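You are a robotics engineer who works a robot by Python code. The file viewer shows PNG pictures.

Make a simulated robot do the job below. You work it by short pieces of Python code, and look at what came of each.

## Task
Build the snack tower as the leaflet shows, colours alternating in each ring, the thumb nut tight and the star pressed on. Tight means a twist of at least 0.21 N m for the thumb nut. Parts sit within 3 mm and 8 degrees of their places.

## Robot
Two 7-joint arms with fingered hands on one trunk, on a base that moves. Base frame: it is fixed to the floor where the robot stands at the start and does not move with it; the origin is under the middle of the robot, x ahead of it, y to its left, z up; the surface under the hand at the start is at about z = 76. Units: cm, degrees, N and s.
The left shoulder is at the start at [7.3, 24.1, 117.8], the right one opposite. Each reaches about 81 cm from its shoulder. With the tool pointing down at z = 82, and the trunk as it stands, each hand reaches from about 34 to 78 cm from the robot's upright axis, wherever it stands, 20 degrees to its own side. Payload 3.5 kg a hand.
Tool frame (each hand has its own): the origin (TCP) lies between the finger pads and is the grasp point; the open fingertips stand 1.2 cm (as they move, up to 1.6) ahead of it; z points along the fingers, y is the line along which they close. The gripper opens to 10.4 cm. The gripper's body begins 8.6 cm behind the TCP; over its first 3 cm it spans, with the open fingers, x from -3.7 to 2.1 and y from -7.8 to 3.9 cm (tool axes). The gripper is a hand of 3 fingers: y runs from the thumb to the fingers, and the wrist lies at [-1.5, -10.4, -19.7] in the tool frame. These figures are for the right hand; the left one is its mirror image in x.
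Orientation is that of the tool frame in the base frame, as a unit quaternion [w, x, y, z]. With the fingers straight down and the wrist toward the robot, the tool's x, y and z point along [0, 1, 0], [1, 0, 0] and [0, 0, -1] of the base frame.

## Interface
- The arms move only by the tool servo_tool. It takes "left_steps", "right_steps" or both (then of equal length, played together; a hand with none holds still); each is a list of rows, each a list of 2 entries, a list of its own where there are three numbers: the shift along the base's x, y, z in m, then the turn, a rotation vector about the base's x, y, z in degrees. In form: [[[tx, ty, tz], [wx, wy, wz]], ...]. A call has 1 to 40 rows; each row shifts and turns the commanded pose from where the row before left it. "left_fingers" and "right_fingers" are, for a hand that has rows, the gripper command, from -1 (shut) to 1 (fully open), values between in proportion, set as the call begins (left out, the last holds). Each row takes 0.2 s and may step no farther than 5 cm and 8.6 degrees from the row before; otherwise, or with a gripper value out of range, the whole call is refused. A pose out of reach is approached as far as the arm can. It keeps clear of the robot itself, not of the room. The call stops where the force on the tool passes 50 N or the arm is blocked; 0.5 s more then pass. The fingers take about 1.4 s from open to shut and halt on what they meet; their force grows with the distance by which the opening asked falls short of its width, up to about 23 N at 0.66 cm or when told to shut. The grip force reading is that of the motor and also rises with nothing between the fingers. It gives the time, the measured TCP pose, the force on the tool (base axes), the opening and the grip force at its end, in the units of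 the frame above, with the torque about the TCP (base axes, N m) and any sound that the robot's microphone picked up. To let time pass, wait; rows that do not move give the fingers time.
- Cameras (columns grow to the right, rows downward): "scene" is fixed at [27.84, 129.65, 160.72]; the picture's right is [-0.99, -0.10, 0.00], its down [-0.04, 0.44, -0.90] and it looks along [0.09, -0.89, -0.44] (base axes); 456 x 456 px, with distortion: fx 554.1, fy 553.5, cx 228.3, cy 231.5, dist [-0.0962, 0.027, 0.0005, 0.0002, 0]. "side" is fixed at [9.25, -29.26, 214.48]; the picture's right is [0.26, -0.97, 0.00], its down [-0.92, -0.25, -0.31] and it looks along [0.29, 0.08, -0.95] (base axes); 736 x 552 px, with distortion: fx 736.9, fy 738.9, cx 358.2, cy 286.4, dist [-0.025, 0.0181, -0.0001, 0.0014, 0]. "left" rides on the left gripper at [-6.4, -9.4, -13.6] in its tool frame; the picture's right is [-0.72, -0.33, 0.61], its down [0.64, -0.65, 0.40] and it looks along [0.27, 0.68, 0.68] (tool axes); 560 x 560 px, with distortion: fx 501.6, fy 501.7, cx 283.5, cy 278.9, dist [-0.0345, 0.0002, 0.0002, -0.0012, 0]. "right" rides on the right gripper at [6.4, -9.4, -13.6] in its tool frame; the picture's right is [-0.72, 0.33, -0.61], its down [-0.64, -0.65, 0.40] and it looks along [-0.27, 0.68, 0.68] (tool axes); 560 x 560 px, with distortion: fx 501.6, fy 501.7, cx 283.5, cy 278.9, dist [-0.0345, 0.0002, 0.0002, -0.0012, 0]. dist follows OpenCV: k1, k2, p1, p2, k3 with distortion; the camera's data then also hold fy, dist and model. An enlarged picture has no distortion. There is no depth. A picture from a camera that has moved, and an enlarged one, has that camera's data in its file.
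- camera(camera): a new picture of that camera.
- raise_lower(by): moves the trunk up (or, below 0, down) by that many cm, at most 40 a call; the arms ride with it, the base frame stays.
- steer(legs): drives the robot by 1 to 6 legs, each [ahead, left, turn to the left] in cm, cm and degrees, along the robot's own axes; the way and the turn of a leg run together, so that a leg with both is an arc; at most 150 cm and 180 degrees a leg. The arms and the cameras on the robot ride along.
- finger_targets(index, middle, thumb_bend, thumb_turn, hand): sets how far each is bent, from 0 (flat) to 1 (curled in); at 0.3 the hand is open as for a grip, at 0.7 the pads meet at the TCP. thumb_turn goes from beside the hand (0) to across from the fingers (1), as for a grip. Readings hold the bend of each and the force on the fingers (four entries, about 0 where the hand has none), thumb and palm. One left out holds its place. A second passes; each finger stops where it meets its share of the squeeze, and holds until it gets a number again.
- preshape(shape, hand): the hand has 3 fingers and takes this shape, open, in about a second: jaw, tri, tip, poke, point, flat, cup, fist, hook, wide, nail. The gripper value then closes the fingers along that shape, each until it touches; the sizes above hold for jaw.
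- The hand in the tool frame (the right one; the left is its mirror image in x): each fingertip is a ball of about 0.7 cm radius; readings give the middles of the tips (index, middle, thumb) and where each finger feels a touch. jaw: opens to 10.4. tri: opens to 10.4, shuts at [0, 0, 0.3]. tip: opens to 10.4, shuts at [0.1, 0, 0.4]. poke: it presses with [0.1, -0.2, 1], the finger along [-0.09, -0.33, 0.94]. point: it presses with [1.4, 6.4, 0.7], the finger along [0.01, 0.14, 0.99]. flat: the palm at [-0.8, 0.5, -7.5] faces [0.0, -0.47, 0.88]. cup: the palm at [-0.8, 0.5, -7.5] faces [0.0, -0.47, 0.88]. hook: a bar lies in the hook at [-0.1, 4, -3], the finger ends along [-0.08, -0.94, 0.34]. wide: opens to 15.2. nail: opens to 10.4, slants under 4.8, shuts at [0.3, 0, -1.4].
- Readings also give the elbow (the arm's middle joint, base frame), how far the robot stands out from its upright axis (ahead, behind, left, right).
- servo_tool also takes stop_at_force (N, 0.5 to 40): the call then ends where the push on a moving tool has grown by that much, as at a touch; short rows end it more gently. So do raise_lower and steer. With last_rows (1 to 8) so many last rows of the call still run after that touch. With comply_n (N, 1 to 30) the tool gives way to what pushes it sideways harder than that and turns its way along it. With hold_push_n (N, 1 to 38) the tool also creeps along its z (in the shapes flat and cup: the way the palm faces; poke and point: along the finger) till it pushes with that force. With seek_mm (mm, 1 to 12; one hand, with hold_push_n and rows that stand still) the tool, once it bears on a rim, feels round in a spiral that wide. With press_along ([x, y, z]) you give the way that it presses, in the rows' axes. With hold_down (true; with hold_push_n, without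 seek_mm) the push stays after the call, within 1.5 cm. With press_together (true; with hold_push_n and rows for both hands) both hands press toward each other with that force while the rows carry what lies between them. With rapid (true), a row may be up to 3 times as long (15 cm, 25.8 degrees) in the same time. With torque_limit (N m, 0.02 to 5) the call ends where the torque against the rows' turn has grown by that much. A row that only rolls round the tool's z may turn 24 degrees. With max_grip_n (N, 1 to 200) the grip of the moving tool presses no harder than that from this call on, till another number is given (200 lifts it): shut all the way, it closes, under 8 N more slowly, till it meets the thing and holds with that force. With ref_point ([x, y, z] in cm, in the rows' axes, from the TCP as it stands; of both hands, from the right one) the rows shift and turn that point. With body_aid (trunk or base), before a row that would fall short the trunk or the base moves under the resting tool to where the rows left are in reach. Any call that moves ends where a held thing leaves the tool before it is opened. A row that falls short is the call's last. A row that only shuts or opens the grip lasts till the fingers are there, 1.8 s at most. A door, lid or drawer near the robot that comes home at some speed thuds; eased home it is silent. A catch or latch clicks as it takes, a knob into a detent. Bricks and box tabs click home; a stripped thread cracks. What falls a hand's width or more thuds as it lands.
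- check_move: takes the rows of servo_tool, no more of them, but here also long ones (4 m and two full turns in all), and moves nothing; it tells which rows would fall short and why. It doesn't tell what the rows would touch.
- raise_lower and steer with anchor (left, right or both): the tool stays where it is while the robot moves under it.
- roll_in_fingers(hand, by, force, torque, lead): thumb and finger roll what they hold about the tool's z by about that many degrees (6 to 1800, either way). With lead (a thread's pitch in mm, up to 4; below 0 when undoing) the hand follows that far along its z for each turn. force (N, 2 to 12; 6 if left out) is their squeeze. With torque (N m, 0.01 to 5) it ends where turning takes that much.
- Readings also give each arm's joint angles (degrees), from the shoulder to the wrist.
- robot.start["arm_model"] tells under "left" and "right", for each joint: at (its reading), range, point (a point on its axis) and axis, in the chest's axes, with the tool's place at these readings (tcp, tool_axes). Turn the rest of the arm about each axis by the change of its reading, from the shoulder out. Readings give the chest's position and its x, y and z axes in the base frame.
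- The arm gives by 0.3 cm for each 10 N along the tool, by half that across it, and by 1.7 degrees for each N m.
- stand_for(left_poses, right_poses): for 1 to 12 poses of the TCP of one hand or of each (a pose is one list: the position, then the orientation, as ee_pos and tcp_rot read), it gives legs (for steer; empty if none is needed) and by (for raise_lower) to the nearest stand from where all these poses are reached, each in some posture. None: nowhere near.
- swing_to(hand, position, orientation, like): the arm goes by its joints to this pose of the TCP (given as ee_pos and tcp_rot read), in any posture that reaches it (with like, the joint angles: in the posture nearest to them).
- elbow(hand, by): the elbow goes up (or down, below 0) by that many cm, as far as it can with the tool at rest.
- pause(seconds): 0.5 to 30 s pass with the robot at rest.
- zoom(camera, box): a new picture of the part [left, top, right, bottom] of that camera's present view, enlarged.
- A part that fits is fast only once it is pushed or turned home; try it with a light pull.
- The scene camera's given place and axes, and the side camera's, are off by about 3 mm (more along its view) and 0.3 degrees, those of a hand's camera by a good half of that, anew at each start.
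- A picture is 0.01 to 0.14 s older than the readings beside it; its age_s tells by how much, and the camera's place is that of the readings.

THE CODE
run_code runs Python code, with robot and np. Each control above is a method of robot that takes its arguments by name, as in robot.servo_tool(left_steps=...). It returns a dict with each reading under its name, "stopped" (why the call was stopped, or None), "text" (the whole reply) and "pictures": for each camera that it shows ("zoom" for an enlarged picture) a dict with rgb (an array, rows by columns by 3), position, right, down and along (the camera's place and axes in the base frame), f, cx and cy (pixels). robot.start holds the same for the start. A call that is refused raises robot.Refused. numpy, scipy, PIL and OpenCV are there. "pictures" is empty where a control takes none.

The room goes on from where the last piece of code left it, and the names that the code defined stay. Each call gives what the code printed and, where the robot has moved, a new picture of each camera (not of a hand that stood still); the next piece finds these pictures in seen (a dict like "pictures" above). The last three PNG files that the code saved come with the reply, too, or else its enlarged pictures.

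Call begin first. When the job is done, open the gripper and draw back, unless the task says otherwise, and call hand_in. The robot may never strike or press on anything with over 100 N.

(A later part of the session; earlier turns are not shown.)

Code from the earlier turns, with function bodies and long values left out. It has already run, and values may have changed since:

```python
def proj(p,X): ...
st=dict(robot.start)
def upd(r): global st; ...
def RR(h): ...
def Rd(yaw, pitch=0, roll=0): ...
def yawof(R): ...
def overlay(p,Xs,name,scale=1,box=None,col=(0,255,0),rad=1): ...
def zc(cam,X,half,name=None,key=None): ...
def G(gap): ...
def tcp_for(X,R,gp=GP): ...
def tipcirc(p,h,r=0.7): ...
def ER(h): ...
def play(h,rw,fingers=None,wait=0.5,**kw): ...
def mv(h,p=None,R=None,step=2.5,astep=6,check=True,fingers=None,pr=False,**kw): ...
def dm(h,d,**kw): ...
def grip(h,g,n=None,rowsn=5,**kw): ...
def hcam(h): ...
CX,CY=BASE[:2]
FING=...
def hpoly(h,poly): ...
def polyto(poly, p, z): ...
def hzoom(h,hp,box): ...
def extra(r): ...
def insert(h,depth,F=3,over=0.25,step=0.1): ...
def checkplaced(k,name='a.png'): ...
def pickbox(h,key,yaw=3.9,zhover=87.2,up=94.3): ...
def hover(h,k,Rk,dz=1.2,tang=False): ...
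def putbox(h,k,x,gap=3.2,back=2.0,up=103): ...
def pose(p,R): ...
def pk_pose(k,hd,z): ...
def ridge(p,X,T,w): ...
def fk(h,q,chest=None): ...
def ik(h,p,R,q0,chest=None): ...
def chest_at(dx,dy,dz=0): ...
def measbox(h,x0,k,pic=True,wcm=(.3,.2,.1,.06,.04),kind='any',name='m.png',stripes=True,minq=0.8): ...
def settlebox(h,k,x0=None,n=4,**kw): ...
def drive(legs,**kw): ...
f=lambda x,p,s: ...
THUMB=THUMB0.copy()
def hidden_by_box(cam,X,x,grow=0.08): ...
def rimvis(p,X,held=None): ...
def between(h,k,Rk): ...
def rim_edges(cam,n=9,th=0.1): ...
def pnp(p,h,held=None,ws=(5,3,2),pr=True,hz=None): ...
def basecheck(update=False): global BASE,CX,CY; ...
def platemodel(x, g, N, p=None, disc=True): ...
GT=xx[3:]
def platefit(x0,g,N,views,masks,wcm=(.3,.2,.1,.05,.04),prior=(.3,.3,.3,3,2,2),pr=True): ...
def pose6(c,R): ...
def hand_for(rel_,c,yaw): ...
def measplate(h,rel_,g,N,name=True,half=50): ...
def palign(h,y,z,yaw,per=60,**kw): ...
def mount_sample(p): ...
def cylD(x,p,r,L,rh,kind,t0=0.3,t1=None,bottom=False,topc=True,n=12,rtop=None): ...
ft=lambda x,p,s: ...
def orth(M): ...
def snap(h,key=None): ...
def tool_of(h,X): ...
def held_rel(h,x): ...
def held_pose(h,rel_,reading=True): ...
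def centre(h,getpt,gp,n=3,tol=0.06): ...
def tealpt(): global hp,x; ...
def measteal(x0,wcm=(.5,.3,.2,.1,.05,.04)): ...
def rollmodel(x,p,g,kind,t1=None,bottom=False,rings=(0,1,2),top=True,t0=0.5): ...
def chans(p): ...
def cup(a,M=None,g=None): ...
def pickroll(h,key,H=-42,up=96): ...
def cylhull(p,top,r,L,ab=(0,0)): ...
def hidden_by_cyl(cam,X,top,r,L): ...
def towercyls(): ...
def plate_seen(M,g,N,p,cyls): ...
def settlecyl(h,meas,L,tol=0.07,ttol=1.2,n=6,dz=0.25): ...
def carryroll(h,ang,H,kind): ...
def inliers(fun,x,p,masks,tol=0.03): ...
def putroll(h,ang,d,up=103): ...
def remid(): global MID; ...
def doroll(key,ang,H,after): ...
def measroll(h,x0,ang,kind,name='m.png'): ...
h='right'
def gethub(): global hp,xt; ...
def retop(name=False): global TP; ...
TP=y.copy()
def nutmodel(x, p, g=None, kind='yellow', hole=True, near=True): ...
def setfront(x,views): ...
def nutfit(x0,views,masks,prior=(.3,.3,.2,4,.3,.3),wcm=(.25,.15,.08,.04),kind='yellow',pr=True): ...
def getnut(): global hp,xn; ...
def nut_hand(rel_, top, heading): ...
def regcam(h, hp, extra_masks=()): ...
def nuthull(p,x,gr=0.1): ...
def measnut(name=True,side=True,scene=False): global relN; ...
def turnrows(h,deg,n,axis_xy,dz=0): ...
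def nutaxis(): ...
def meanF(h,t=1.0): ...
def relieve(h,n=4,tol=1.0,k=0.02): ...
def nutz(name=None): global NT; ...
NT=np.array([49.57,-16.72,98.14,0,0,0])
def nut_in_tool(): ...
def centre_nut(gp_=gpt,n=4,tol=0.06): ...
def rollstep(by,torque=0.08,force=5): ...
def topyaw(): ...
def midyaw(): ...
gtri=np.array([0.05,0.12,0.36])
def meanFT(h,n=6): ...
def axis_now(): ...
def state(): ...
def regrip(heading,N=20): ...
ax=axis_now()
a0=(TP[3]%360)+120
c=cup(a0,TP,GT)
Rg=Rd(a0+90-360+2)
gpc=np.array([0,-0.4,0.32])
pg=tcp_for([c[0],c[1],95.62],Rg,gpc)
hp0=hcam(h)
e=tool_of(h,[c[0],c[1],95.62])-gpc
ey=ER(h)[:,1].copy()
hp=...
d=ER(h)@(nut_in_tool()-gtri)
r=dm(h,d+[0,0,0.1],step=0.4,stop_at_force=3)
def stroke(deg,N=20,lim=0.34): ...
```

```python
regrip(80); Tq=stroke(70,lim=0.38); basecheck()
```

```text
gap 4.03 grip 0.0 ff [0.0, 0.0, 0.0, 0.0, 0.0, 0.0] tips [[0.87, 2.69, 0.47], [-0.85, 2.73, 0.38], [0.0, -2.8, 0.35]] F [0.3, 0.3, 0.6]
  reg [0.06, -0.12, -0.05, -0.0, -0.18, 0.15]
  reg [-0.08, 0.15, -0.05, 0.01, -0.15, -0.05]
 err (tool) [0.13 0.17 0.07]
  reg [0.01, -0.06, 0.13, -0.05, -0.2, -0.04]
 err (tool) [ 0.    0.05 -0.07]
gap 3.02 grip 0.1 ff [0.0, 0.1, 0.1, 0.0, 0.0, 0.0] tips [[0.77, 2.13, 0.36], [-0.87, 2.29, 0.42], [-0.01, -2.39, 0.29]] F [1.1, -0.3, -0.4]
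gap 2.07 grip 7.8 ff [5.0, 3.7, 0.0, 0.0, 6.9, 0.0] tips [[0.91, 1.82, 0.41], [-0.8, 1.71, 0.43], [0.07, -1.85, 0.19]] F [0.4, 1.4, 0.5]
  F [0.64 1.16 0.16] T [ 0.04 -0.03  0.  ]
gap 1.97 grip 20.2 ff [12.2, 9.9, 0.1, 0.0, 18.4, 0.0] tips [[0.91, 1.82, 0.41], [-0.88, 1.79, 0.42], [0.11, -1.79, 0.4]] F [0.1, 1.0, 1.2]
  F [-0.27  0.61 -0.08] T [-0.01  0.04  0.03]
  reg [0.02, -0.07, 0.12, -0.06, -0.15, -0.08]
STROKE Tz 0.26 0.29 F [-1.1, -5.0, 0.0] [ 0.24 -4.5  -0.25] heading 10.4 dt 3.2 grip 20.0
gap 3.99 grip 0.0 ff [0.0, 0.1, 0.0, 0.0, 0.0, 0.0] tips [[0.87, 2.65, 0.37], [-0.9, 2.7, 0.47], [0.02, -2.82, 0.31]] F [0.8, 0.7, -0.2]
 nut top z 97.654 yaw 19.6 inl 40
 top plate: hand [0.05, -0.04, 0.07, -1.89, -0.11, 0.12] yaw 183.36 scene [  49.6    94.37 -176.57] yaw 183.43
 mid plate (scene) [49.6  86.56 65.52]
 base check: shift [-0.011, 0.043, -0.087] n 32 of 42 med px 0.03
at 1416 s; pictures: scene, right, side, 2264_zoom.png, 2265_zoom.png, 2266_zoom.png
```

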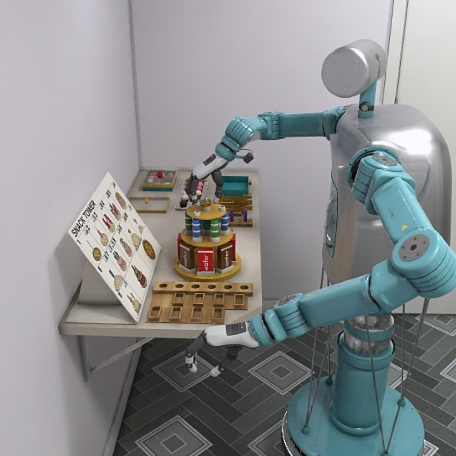

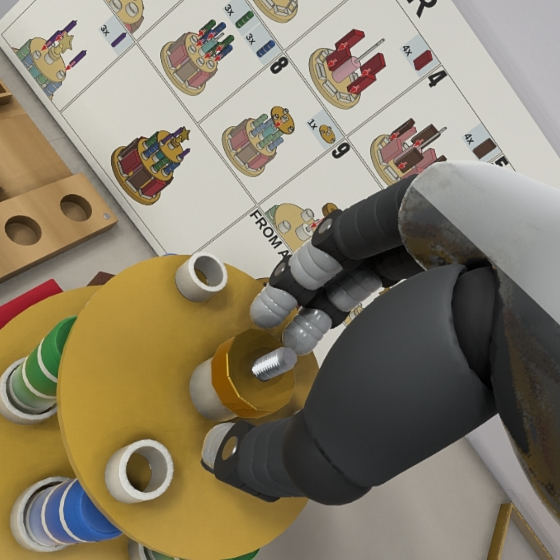

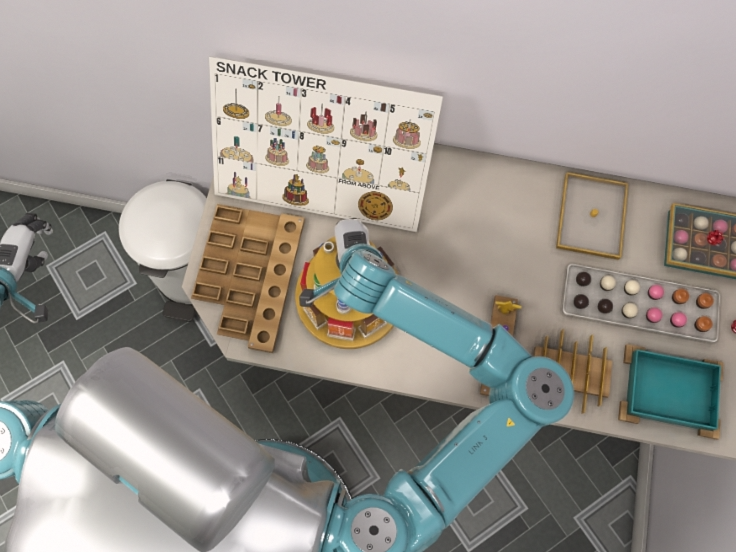

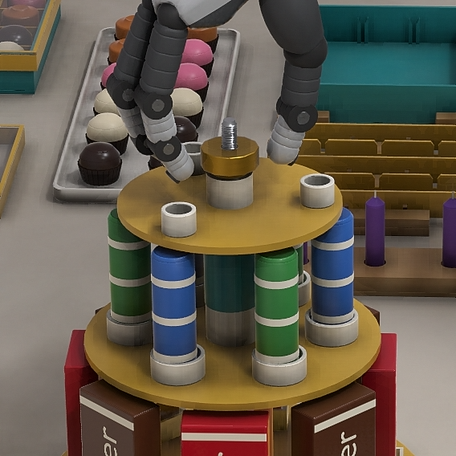

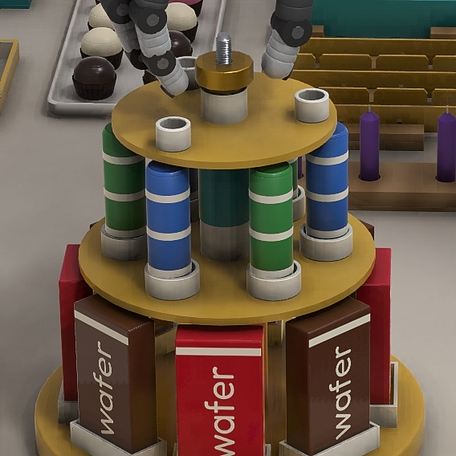

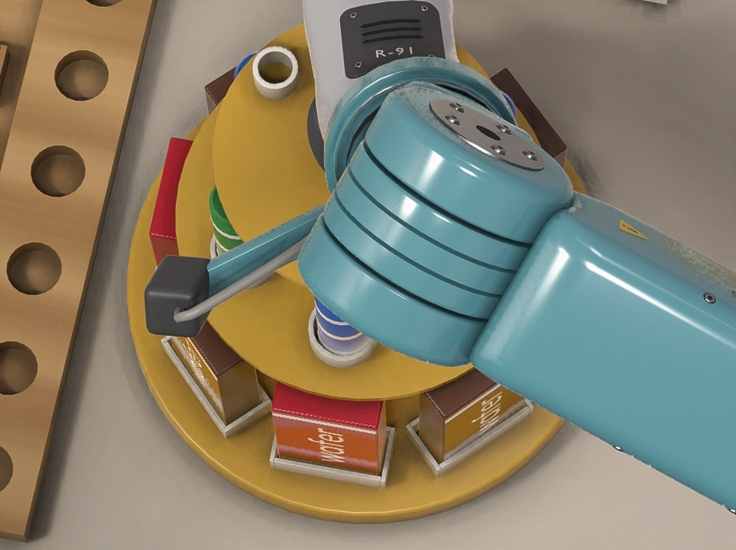

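```python
basecheck(update=True)
regrip(70,200); Tq=stroke(50,lim=0.42); basecheck()
```

```text
base check: shift [-0.011, 0.044, -0.087] n 32 of 42 med px 0.03
gap 3.99 grip 0.0 ff [0.0, 0.1, 0.0, 0.1, 0.1, 0.0] tips [[0.87, 2.65, 0.37], [-0.9, 2.7, 0.47], [0.02, -2.82, 0.31]] F [-0.8, -0.4, -0.7]
  reg [0.06, -0.04, 0.06, -0.0, -0.1, 0.1]
  reg [0.09, 0.09, 0.02, -0.07, -0.11, -0.03]
 err (tool) [ 0.1  -0.23  0.05]
  reg [0.0, 0.16, -0.01, 0.07, -0.17, -0.02]
 err (tool) [ 0.06 -0.09  0.04]
  reg [-0.02, 0.01, 0.03, 0.04, -0.26, -0.11]
 err (tool) [ 0.1   0.   -0.06]
  reg [0.09, -0.11, 0.09, -0.03, -0.24, -0.02]
 err (tool) [-0.03 -0.05  0.05]
gap 2.98 grip 0.1 ff [0.0, 0.1, 0.0, 0.0, 0.0, 0.1] tips [[0.88, 2.17, 0.36], [-0.91, 2.33, 0.43], [0.03, -2.33, 0.33]] F [-0.1, 0.5, 0.4]
gap 2.34 grip 5.6 ff [3.6, 2.0, 0.1, 0.0, 5.6, 0.0] tips [[0.91, 1.89, 0.43], [-0.76, 1.8, 0.41], [0.03, -1.98, 0.32]] F [0.3, 0.3, -0.3]
  F [0.15 0.62 0.38] T [-0.04 -0.04 -0.04]
gap 2.04 grip 16.5 ff [9.5, 6.8, 0.1, 0.0, 15.6, 0.0] tips [[0.78, 1.82, 0.38], [-0.94, 1.55, 0.25], [0.02, -1.91, 0.23]] F [1.0, -0.9, 0.5]
  F [ 0.39 -0.23 -0.2 ] T [0.   0.   0.01]
  reg [0.09, -0.11, 0.1, -0.04, -0.24, -0.05]
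STROKE Tz 0.34 0.40 F [-0.6, -2.9, 1.6] [ 0.27 -3.01  0.33] heading 20.6 dt 3.0 grip 23.5
gap 4.13 grip 0.0 ff [0.0, 0.0, 0.0, 0.0, 0.0, 0.1] tips [[0.86, 2.7, 0.3], [-0.76, 2.75, 0.42], [0.02, -2.81, 0.35]] F [0.3, 0.3, 0.2]
 nut top z 97.644 yaw 19.5 inl 41
 top plate: hand [0.04, 0.1, -0.03, -1.86, -0.2, 0.12] yaw 181.50 scene [  49.6    94.36 -178.38] yaw 181.62
 mid plate (scene) [49.6  86.56 64.  ]
 base check: shift [-0.005, -0.005, -0.043] n 28 of 34 med px 0.04
at 1437 s; pictures: scene, right, side, 2300_zoom.png, 2301_zoom.png, 2302_zoom.png
```

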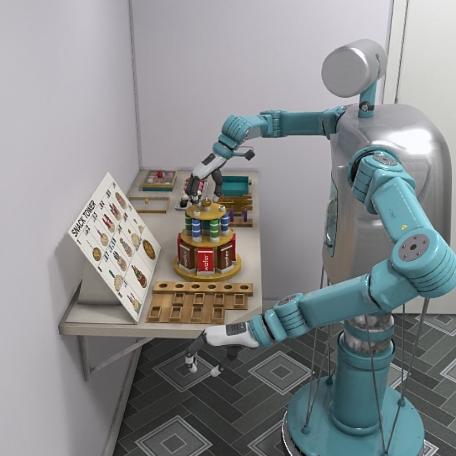

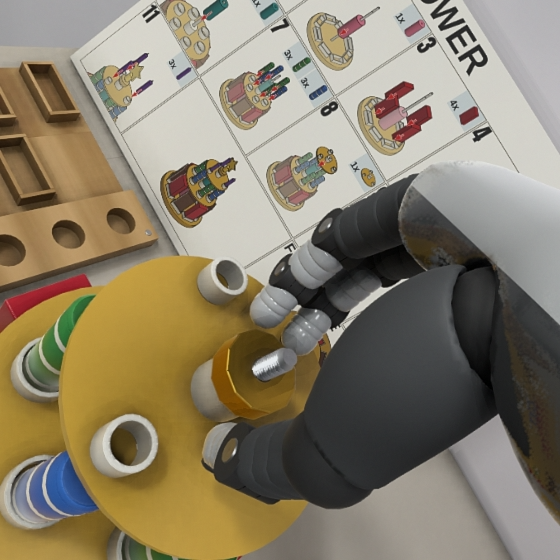

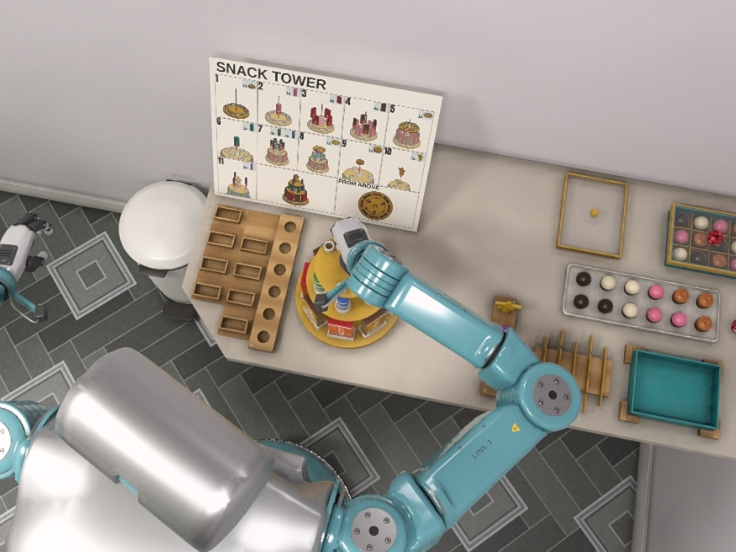

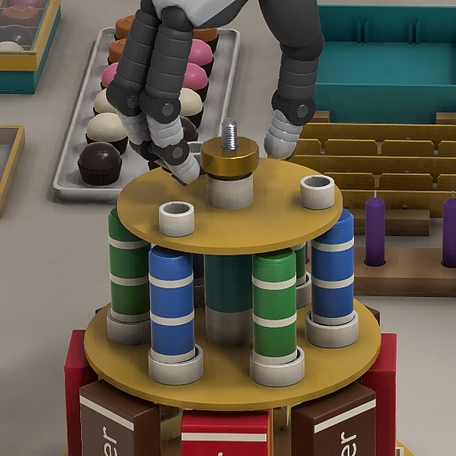

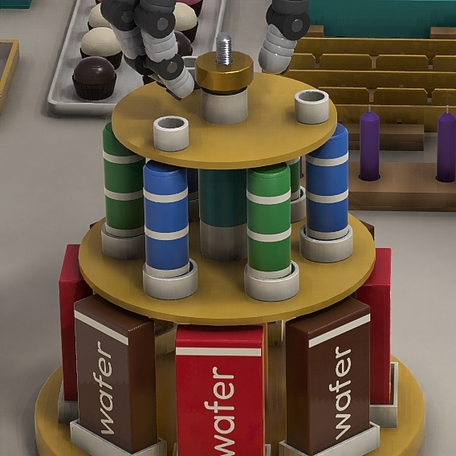

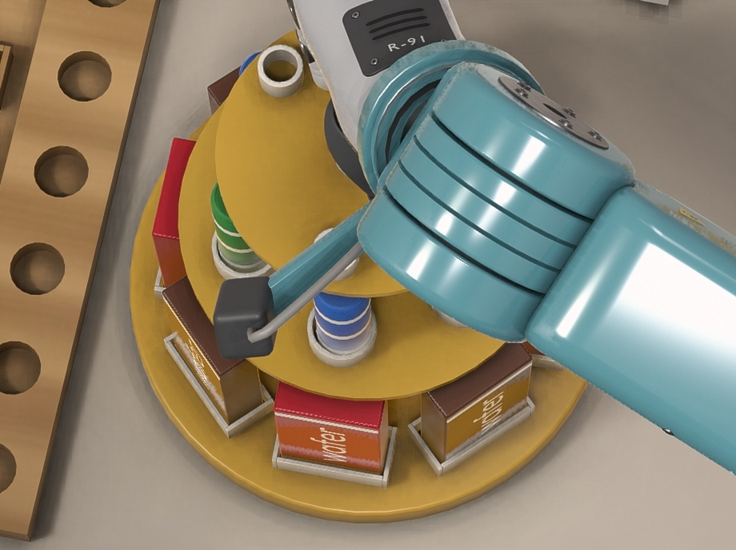

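```python
r=dm(h,[0,0,3.8],step=0.6,stop_at_force=3); assert not r['stopped']
grip(h,G(3.6),200,3)
a0=(TP[3]%360)+120; c=cup(a0,TP,GT)
Rg=Rd(a0+90-360+1); pg=tcp_for([c[0],c[1],95.58],Rg,gpc)
mv(h,pg+[0,0,5.5],Rg); mv(h,pg+[0,0,1.8],step=1)
hp0=hcam(h); hp=regcam(h,hp0,[nuthull(hp0,NT,0.25)]); e=tool_of(h,[c[0],c[1],95.58])-gpc; print(e)
r=dm(h,ER(h)@e,step=0.3,stop_at_force=2.5,check=False); assert not r['stopped']
ey=ER(h)[:,1].copy(); ey[2]=0
r=dm(h,ey*1.0,step=0.06,check=False,stop_at_force=2.5)
for i in range(8):
    F,T=meanF(h,1.5); f=-F@ey
    hp=hcam(h); xp=platefit(TP,GT,3,[hp],[[hpoly(h,THUMB),hpoly(h,FING),nuthull(hp,NT,0.25)]],prior=(.3,.3,.3,3,.4,.4),pr=False); TP[3]=xp[3]
    print(i,'yaw %.2f'%(TP[3]%360),'push %.1f'%f,F)
    if TP[3]%360>183.7: break
    if f<2.6: dm(h,ey*np.clip((3-f)*0.04,0,0.1),step=0.05,check=False,wait=0)
state(); basecheck()
```

```text
gap 3.45 grip 0.0 ff [0.1, 0.1, 0.0, 0.0, 0.0, 0.0] tips [[0.8, 2.52, 0.43], [-0.89, 2.45, 0.43], [-0.05, -2.59, 0.32]] F [-0.5, -0.1, -0.3]
  reg [0.05, -0.01, -0.09, -0.0, -0.13, 0.18]
[0.   0.03 1.79]
0 yaw 186.26 push 0.4 [-0.34 -0.14  1.84]
 nut top z 97.654 yaw 0.1 inl 34
 top plate: hand [0.06, -0.01, 0.05, 0.01, -0.07, 0.14] yaw 186.26 scene [  49.6    94.36 -173.66] yaw 186.34
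 mid plate (scene) [49.62 86.56 66.54]
 base check: shift [-0.006, -0.007, -0.056] n 34 of 34 med px 0.12
at 1452 s; pictures: scene, right, side, 2324_zoom.png, 2325_zoom.png, 2326_zoom.png
```

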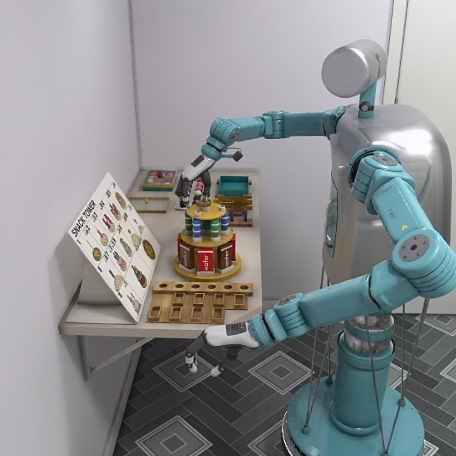

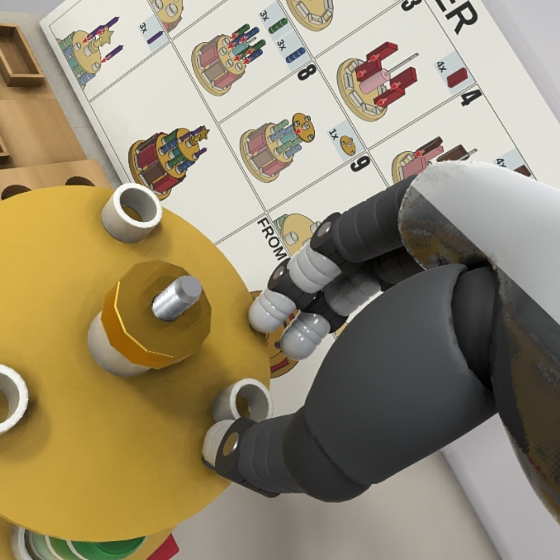

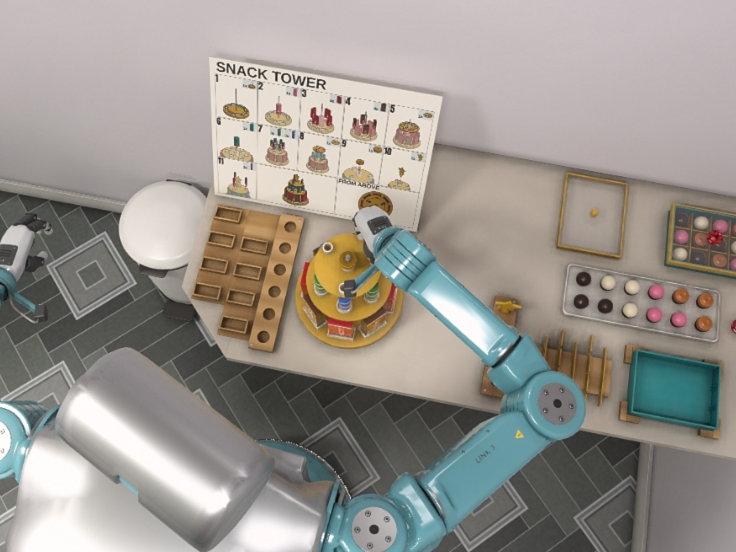

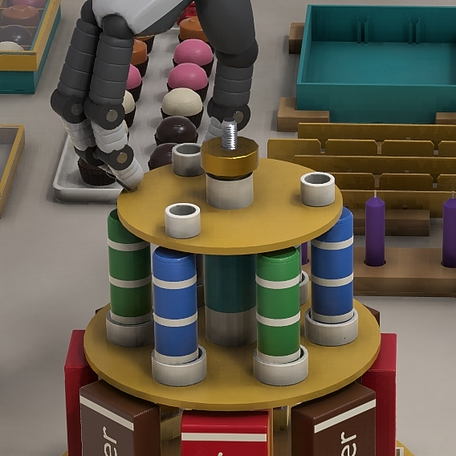

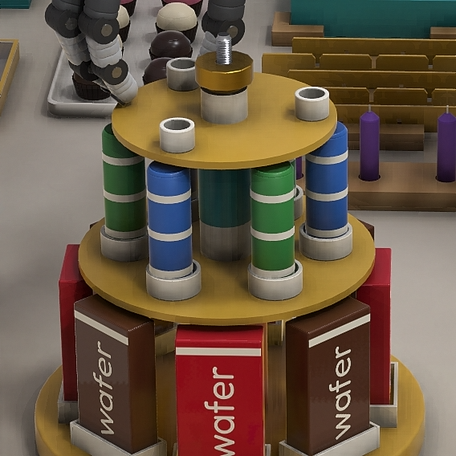

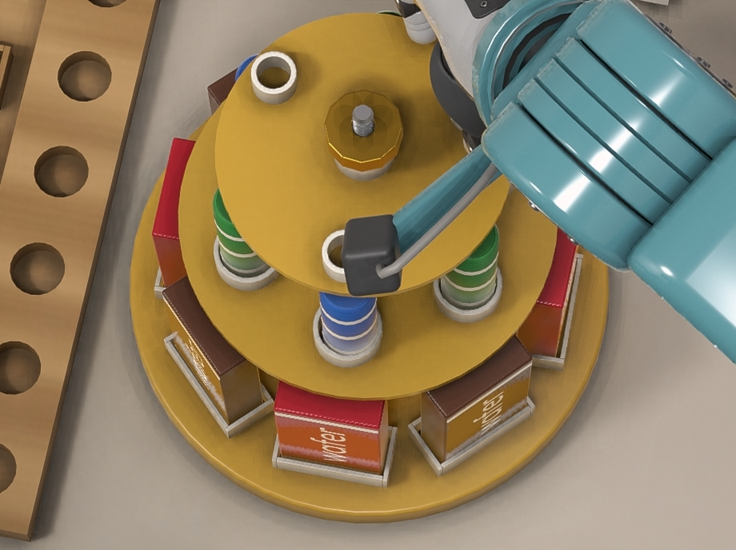

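```python
dm(h,-ey*0.3+[0,0,0.2],step=0.15,check=False); r=dm(h,[0,0,5.2],step=0.6,stop_at_force=3); assert not r['stopped']
mv(h,[50,-34,103],Rd(20))
def nutyaw(name=None):
    v=zc('side',[CX,CY,97.6],14); best=None
    for yw in (0,7.5,15,22.5):
        x0=np.array([CX,CY,NT[2],yw,0,0]); x=nutfit(x0,[v],[[]],prior=(.1,.1,.01,8,.1,.1),wcm=(.1,.05,.03,.02),kind='any',pr=False)
        q=inliers(lambda y,p,s:nutmodel(y,p,kind='any'),x,v,[],.012)
        print('  ',x.round(2),q)
        if best is None or q[0]>best[0]: best=(q[0],x)
    x=best[1]
    if name: overlay(v,nutmodel(x,v)[0],name,1,rad=1.2)
    return x
nutyaw('a.png'); nutz('b.png'); retop(); print(midyaw())
```

```text
[ 49.54 -16.7   97.65  -2.16  -0.     0.  ] (30, 50)
   [ 49.54 -16.7   97.65  -1.3   -0.01  -0.  ] (28, 50)
   [ 49.54 -16.71  97.65  23.08  -0.     0.01] (16, 50)
   [ 49.54 -16.7   97.65  27.63  -0.     0.  ] (34, 50)
 nut top z 97.651 yaw -0.6 inl 38
 fit [49.57, -16.68, 94.36, -173.66, 0.01, -0.03] sd [0.0, 0.0, 0.0, 0.03, 0.03, 0.04] med mm 0.08 [148, 145]
 mid plate (scene) [49.61 86.56 66.57]
[49.61 86.56 66.57]
at 1459 s; pictures: scene, right, side, a.png, b.png
```

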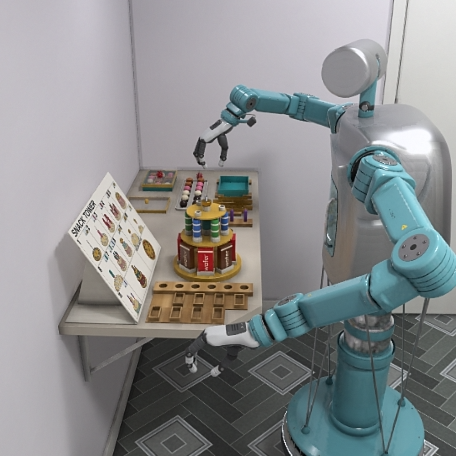

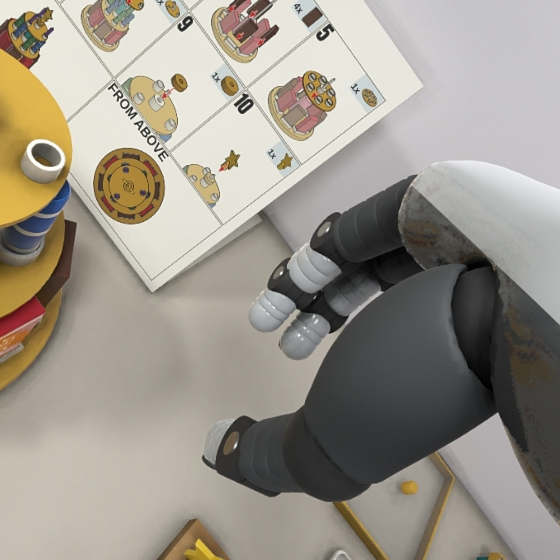

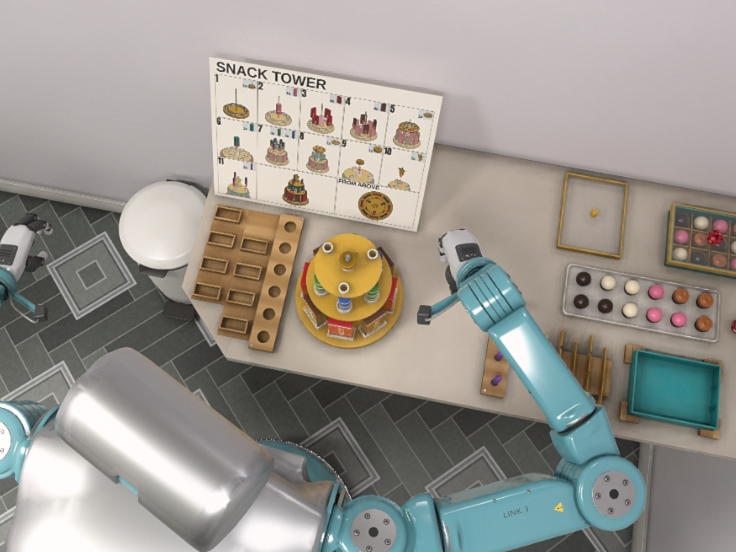

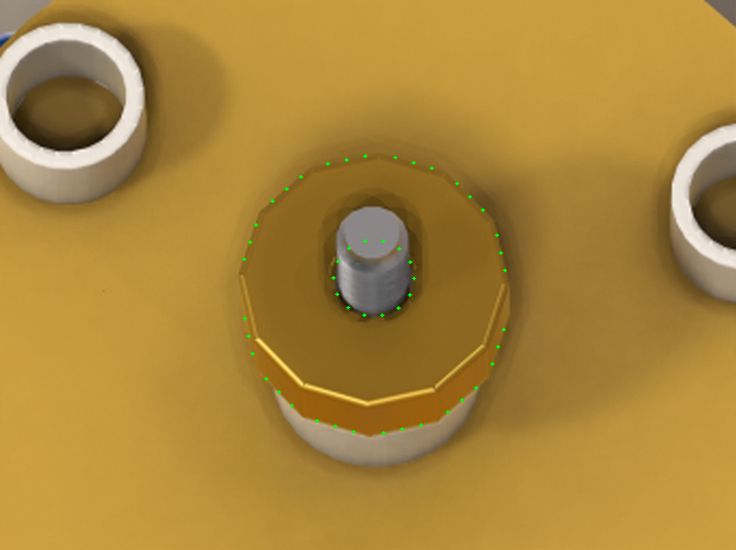

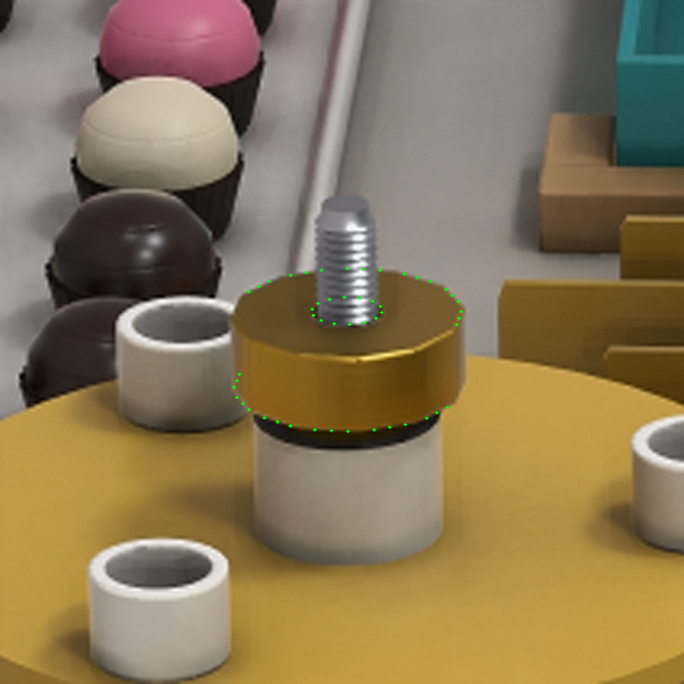

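```python
upd(robot.pause(seconds=20)); xa=nutyaw(); retop()
mv(h,[CX,CY,101.5],Rd(88),fingers=G(4.0))
d=ER(h)@(nut_in_tool()-gtri); r=dm(h,d+[0,0,0.1],step=0.4,stop_at_force=3); assert not r['stopped']
regrip(88,200); xb=nutyaw('a.png')
ax=axis_now()
for i in range(7):
    r=play(h,turnrows(h,-3,1,ax),wait=0,torque_limit=0.3); T1=r[h+'_ft_torque'][2]; F,T=meanF(h,0.5)
    v=zc('side',[CX,CY,97.6],14); xb=nutfit(xb,[v],[[]],prior=(.05,.05,.01,8,.1,.1),wcm=(.05,.03,.02),kind='any',pr=False)
    print('heading %.1f'%yawof(RR(h)),'Tz %.2f %.2f'%(T1,T[2]),'F',F,'nut yaw %.1f'%xb[3])
    if (T1+T[2])/2>0.33: break
overlay(v,nutmodel(xb,v)[0],'b.png',1,rad=1.2)
r=play(h,turnrows(h,8,2,ax),wait=0); grip(h,G(4.0),None,4); xc=nutyaw('c.png'); state(); basecheck()
```

```text
[ 49.54 -16.7   97.65  -2.29  -0.01  -0.  ] (31, 50)
   [ 49.54 -16.7   97.65  -1.63  -0.    -0.  ] (29, 50)
   [ 49.54 -16.71  97.65  23.23   0.     0.01] (17, 50)
   [ 49.54 -16.7   97.65  27.58  -0.01   0.  ] (30, 50)
 fit [49.57, -16.68, 94.36, -173.66, 0.01, -0.03] sd [0.0, 0.0, 0.0, 0.03, 0.03, 0.04] med mm 0.08 [145, 144]
  reg [0.17, -0.04, 0.01, -0.09, -0.06, 0.05]
gap 3.77 grip 0.2 ff [0.1, 0.0, 0.0, 0.1, 0.1, 0.1] tips [[0.91, 2.66, 0.46], [-0.96, 2.78, 0.4], [0.01, -2.67, 0.29]] F [0.0, 0.2, 0.4]
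  reg [0.14, 0.07, 0.0, 0.04, -0.11, -0.05]
 err (tool) [0.01 0.01 0.07]
gap 3.15 grip 0.1 ff [0.0, 0.0, 0.1, 0.0, 0.1, 0.1] tips [[0.96, 2.27, 0.42], [-0.94, 2.31, 0.36], [-0.03, -2.28, 0.31]] F [-0.6, 0.1, 0.2]
gap 2.2 grip 6.0 ff [4.0, 1.9, 0.1, 0.0, 4.9, 0.1] tips [[0.89, 1.85, 0.41], [-0.93, 1.65, 0.41], [0.01, -1.85, 0.25]] F [-0.2, 0.7, 0.8]
  F [0.42 0.77 0.06] T [ 0.01 -0.04 -0.04]
gap 1.98 grip 22.8 ff [13.0, 8.0, 0.0, 0.0, 21.1, 0.1] tips [[0.86, 1.82, 0.39], [-0.81, 1.53, 0.26], [0.0, -1.84, 0.27]] F [1.1, 0.8, 0.7]
  F [0.9  0.24 0.2 ] T [ 0.   -0.02 -0.09]
   [ 49.54 -16.71  97.65  -0.97  -0.    -0.  ] (19, 50)
   [ 49.56 -16.68  97.65   8.61  -0.01   0.01] (11, 50)
   [ 49.54 -16.71  97.65  21.61   0.01   0.01] (11, 50)
   [ 49.53 -16.7   97.65  27.57  -0.    -0.  ] (21, 50)
  reg [-0.01, -0.02, 0.02, 0.01, -0.16, -0.1]
heading 85.1 Tz -0.02 0.01 F [ 0.12  0.06 -0.26] nut yaw 27.7
heading 82.2 Tz 0.13 0.14 F [-0.06 -0.05  0.09] nut yaw 27.9
heading 79.6 Tz 0.20 0.22 F [-0.79  0.1  -0.09] nut yaw 28.1
heading 76.8 Tz 0.29 0.33 F [ 0.08 -0.36 -0.17] nut yaw 26.5
heading 73.8 Tz 0.36 0.34 F [ 0.64 -0.49  0.05] nut yaw 26.6
gap 3.97 grip 0.0 ff [0.0, 0.0, 0.0, 0.0, 0.1, 0.1] tips [[0.84, 2.63, 0.43], [-0.86, 2.77, 0.49], [0.03, -2.75, 0.28]] F [0.5, -0.4, 0.0]
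   [ 49.53 -16.7   97.65  -2.69   0.01  -0.  ] (26, 50)
   [ 49.54 -16.71  97.65  -1.06   0.     0.01] (23, 50)
   [ 49.53 -16.7   97.65  22.42   0.    -0.  ] (16, 50)
   [ 49.54 -16.71  97.65  25.89  -0.     0.01] (23, 50)
 nut top z 97.650 yaw -2.1 inl 22
 top plate: hand [0.02, 0.07, 0.07, -1.13, -0.14, -0.13] yaw 185.21 scene [  49.59   94.37 -174.59] yaw 185.41
 mid plate (scene) [49.61 86.56 65.65]
 base check: shift [-0.007, -0.004, -0.066] n 31 of 34 med px 0.02
at 1504 s; pictures: scene, right, side, a.png, b.png, c.png
```

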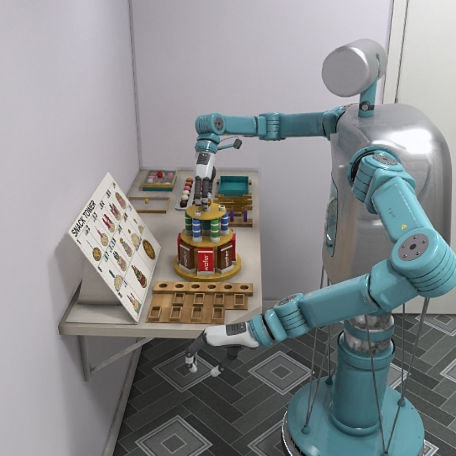

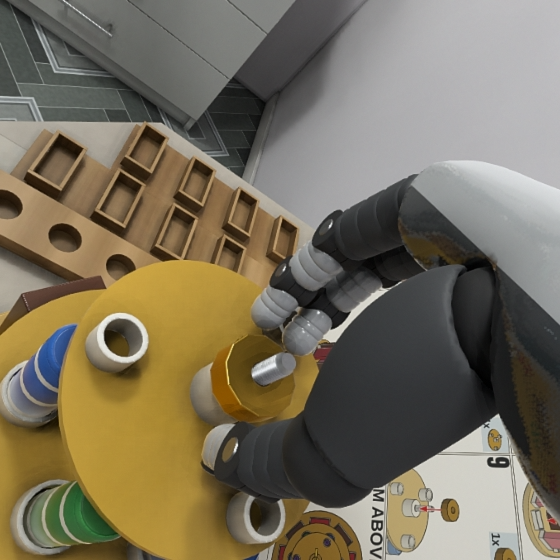

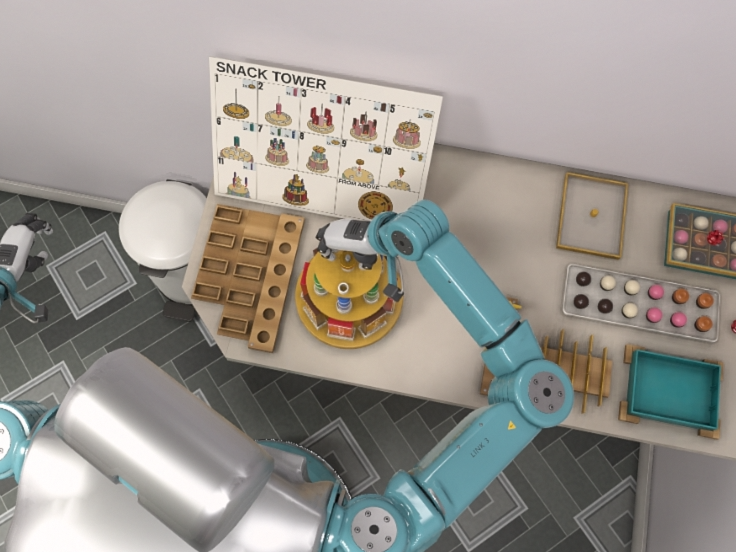

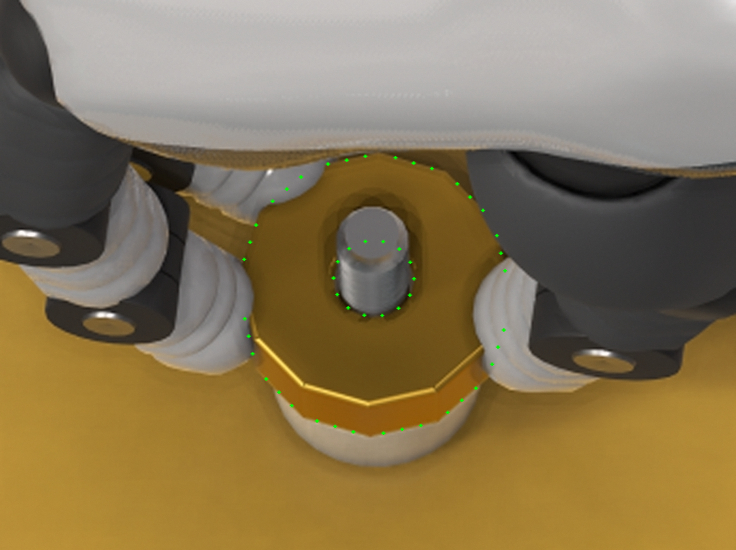

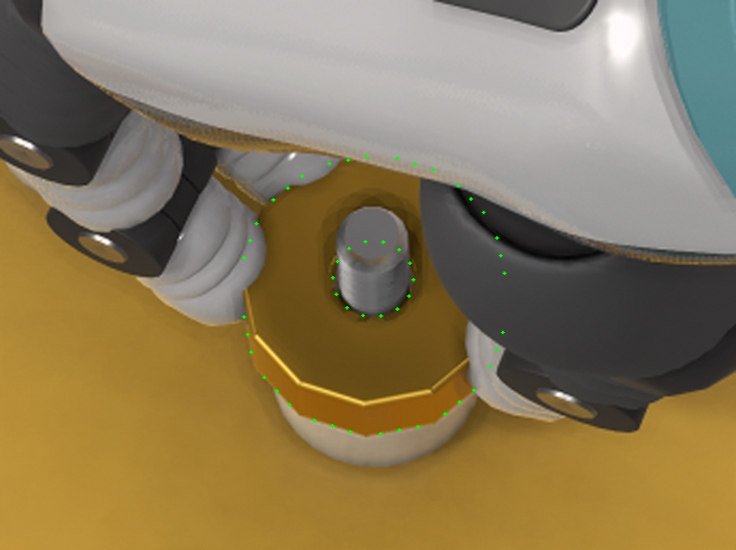

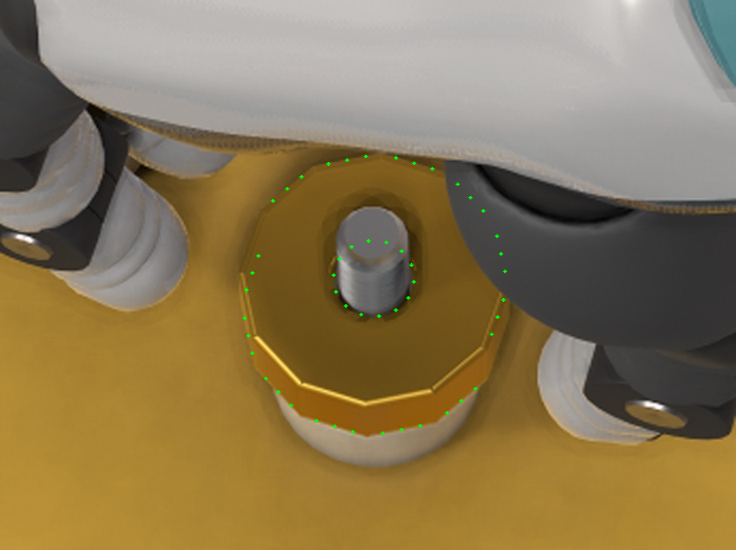

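```python
r=dm(h,[0,0,4.5],step=0.6,stop_at_force=3); assert not r['stopped']
mv(h,[50,-30,103],Rd(40))
ST=np.array([54.5,-46.5,80])
v1=zc('side',ST,22,'a.png'); v2=zc('scene',ST+[0,0,1],22,'b.png')
v=zc('side',[69,-19,82],36,'c.png')
```

```text
at 1509 s; pictures: scene, right, side, a.png, b.png, c.png
```

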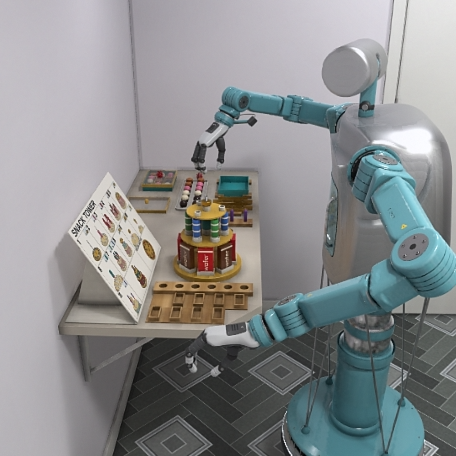

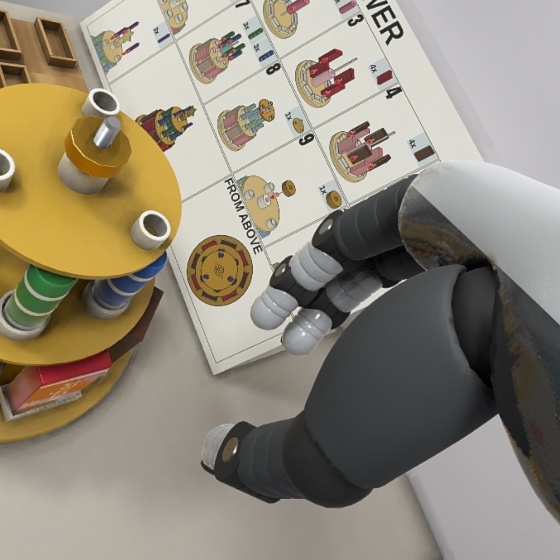

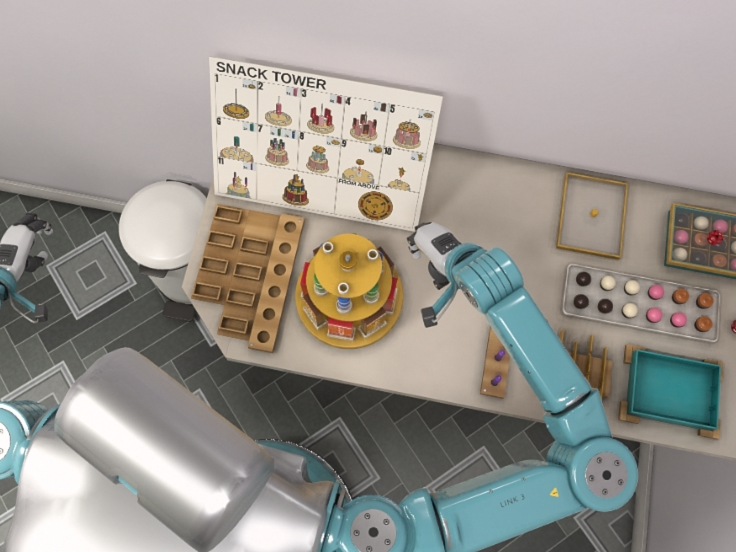

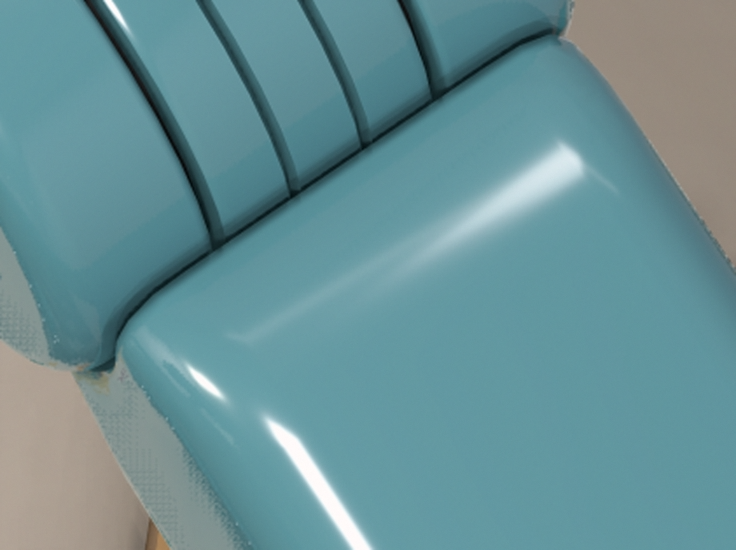

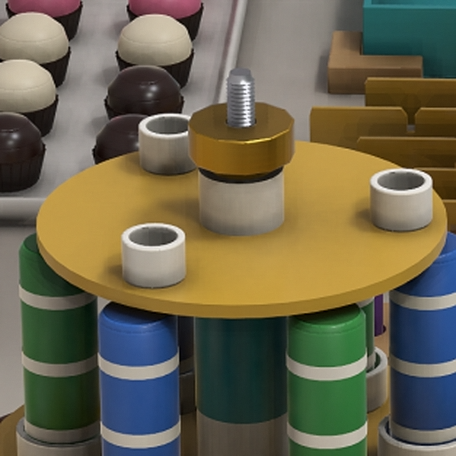

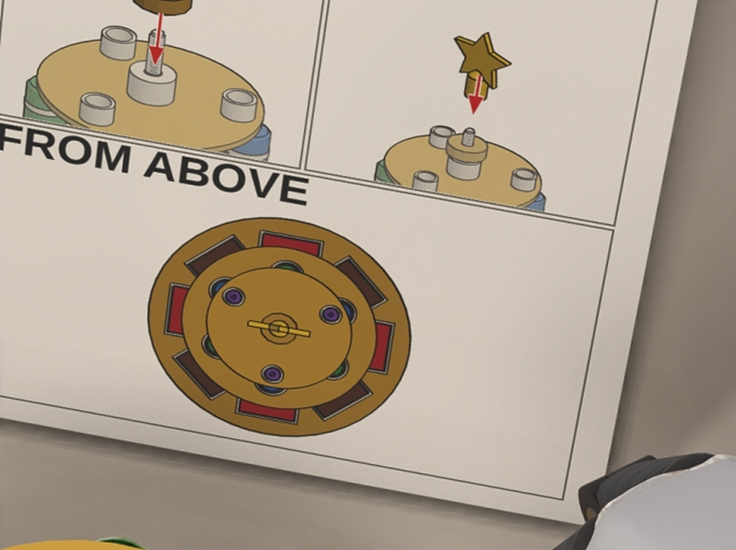

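```python
mv(h,[49,-52,102],Rd(4)); mv(h,[49,-52,89],Rd(4))
v1=zc('side',ST,22,'a.png'); hp=hcam(h); u=proj(hp,np.array([ST+[0,0,0.5]]))[0]; print(u)
hz=hzoom(h,hp,[int(u[0]-75),int(u[1]-75),int(u[0]+75),int(u[1]+75)]); overlay(hz,[],'b.png',1.5)
```

```text
[137.57 269.85]
at 1514 s; pictures: scene, right, side, a.png, b.png
```

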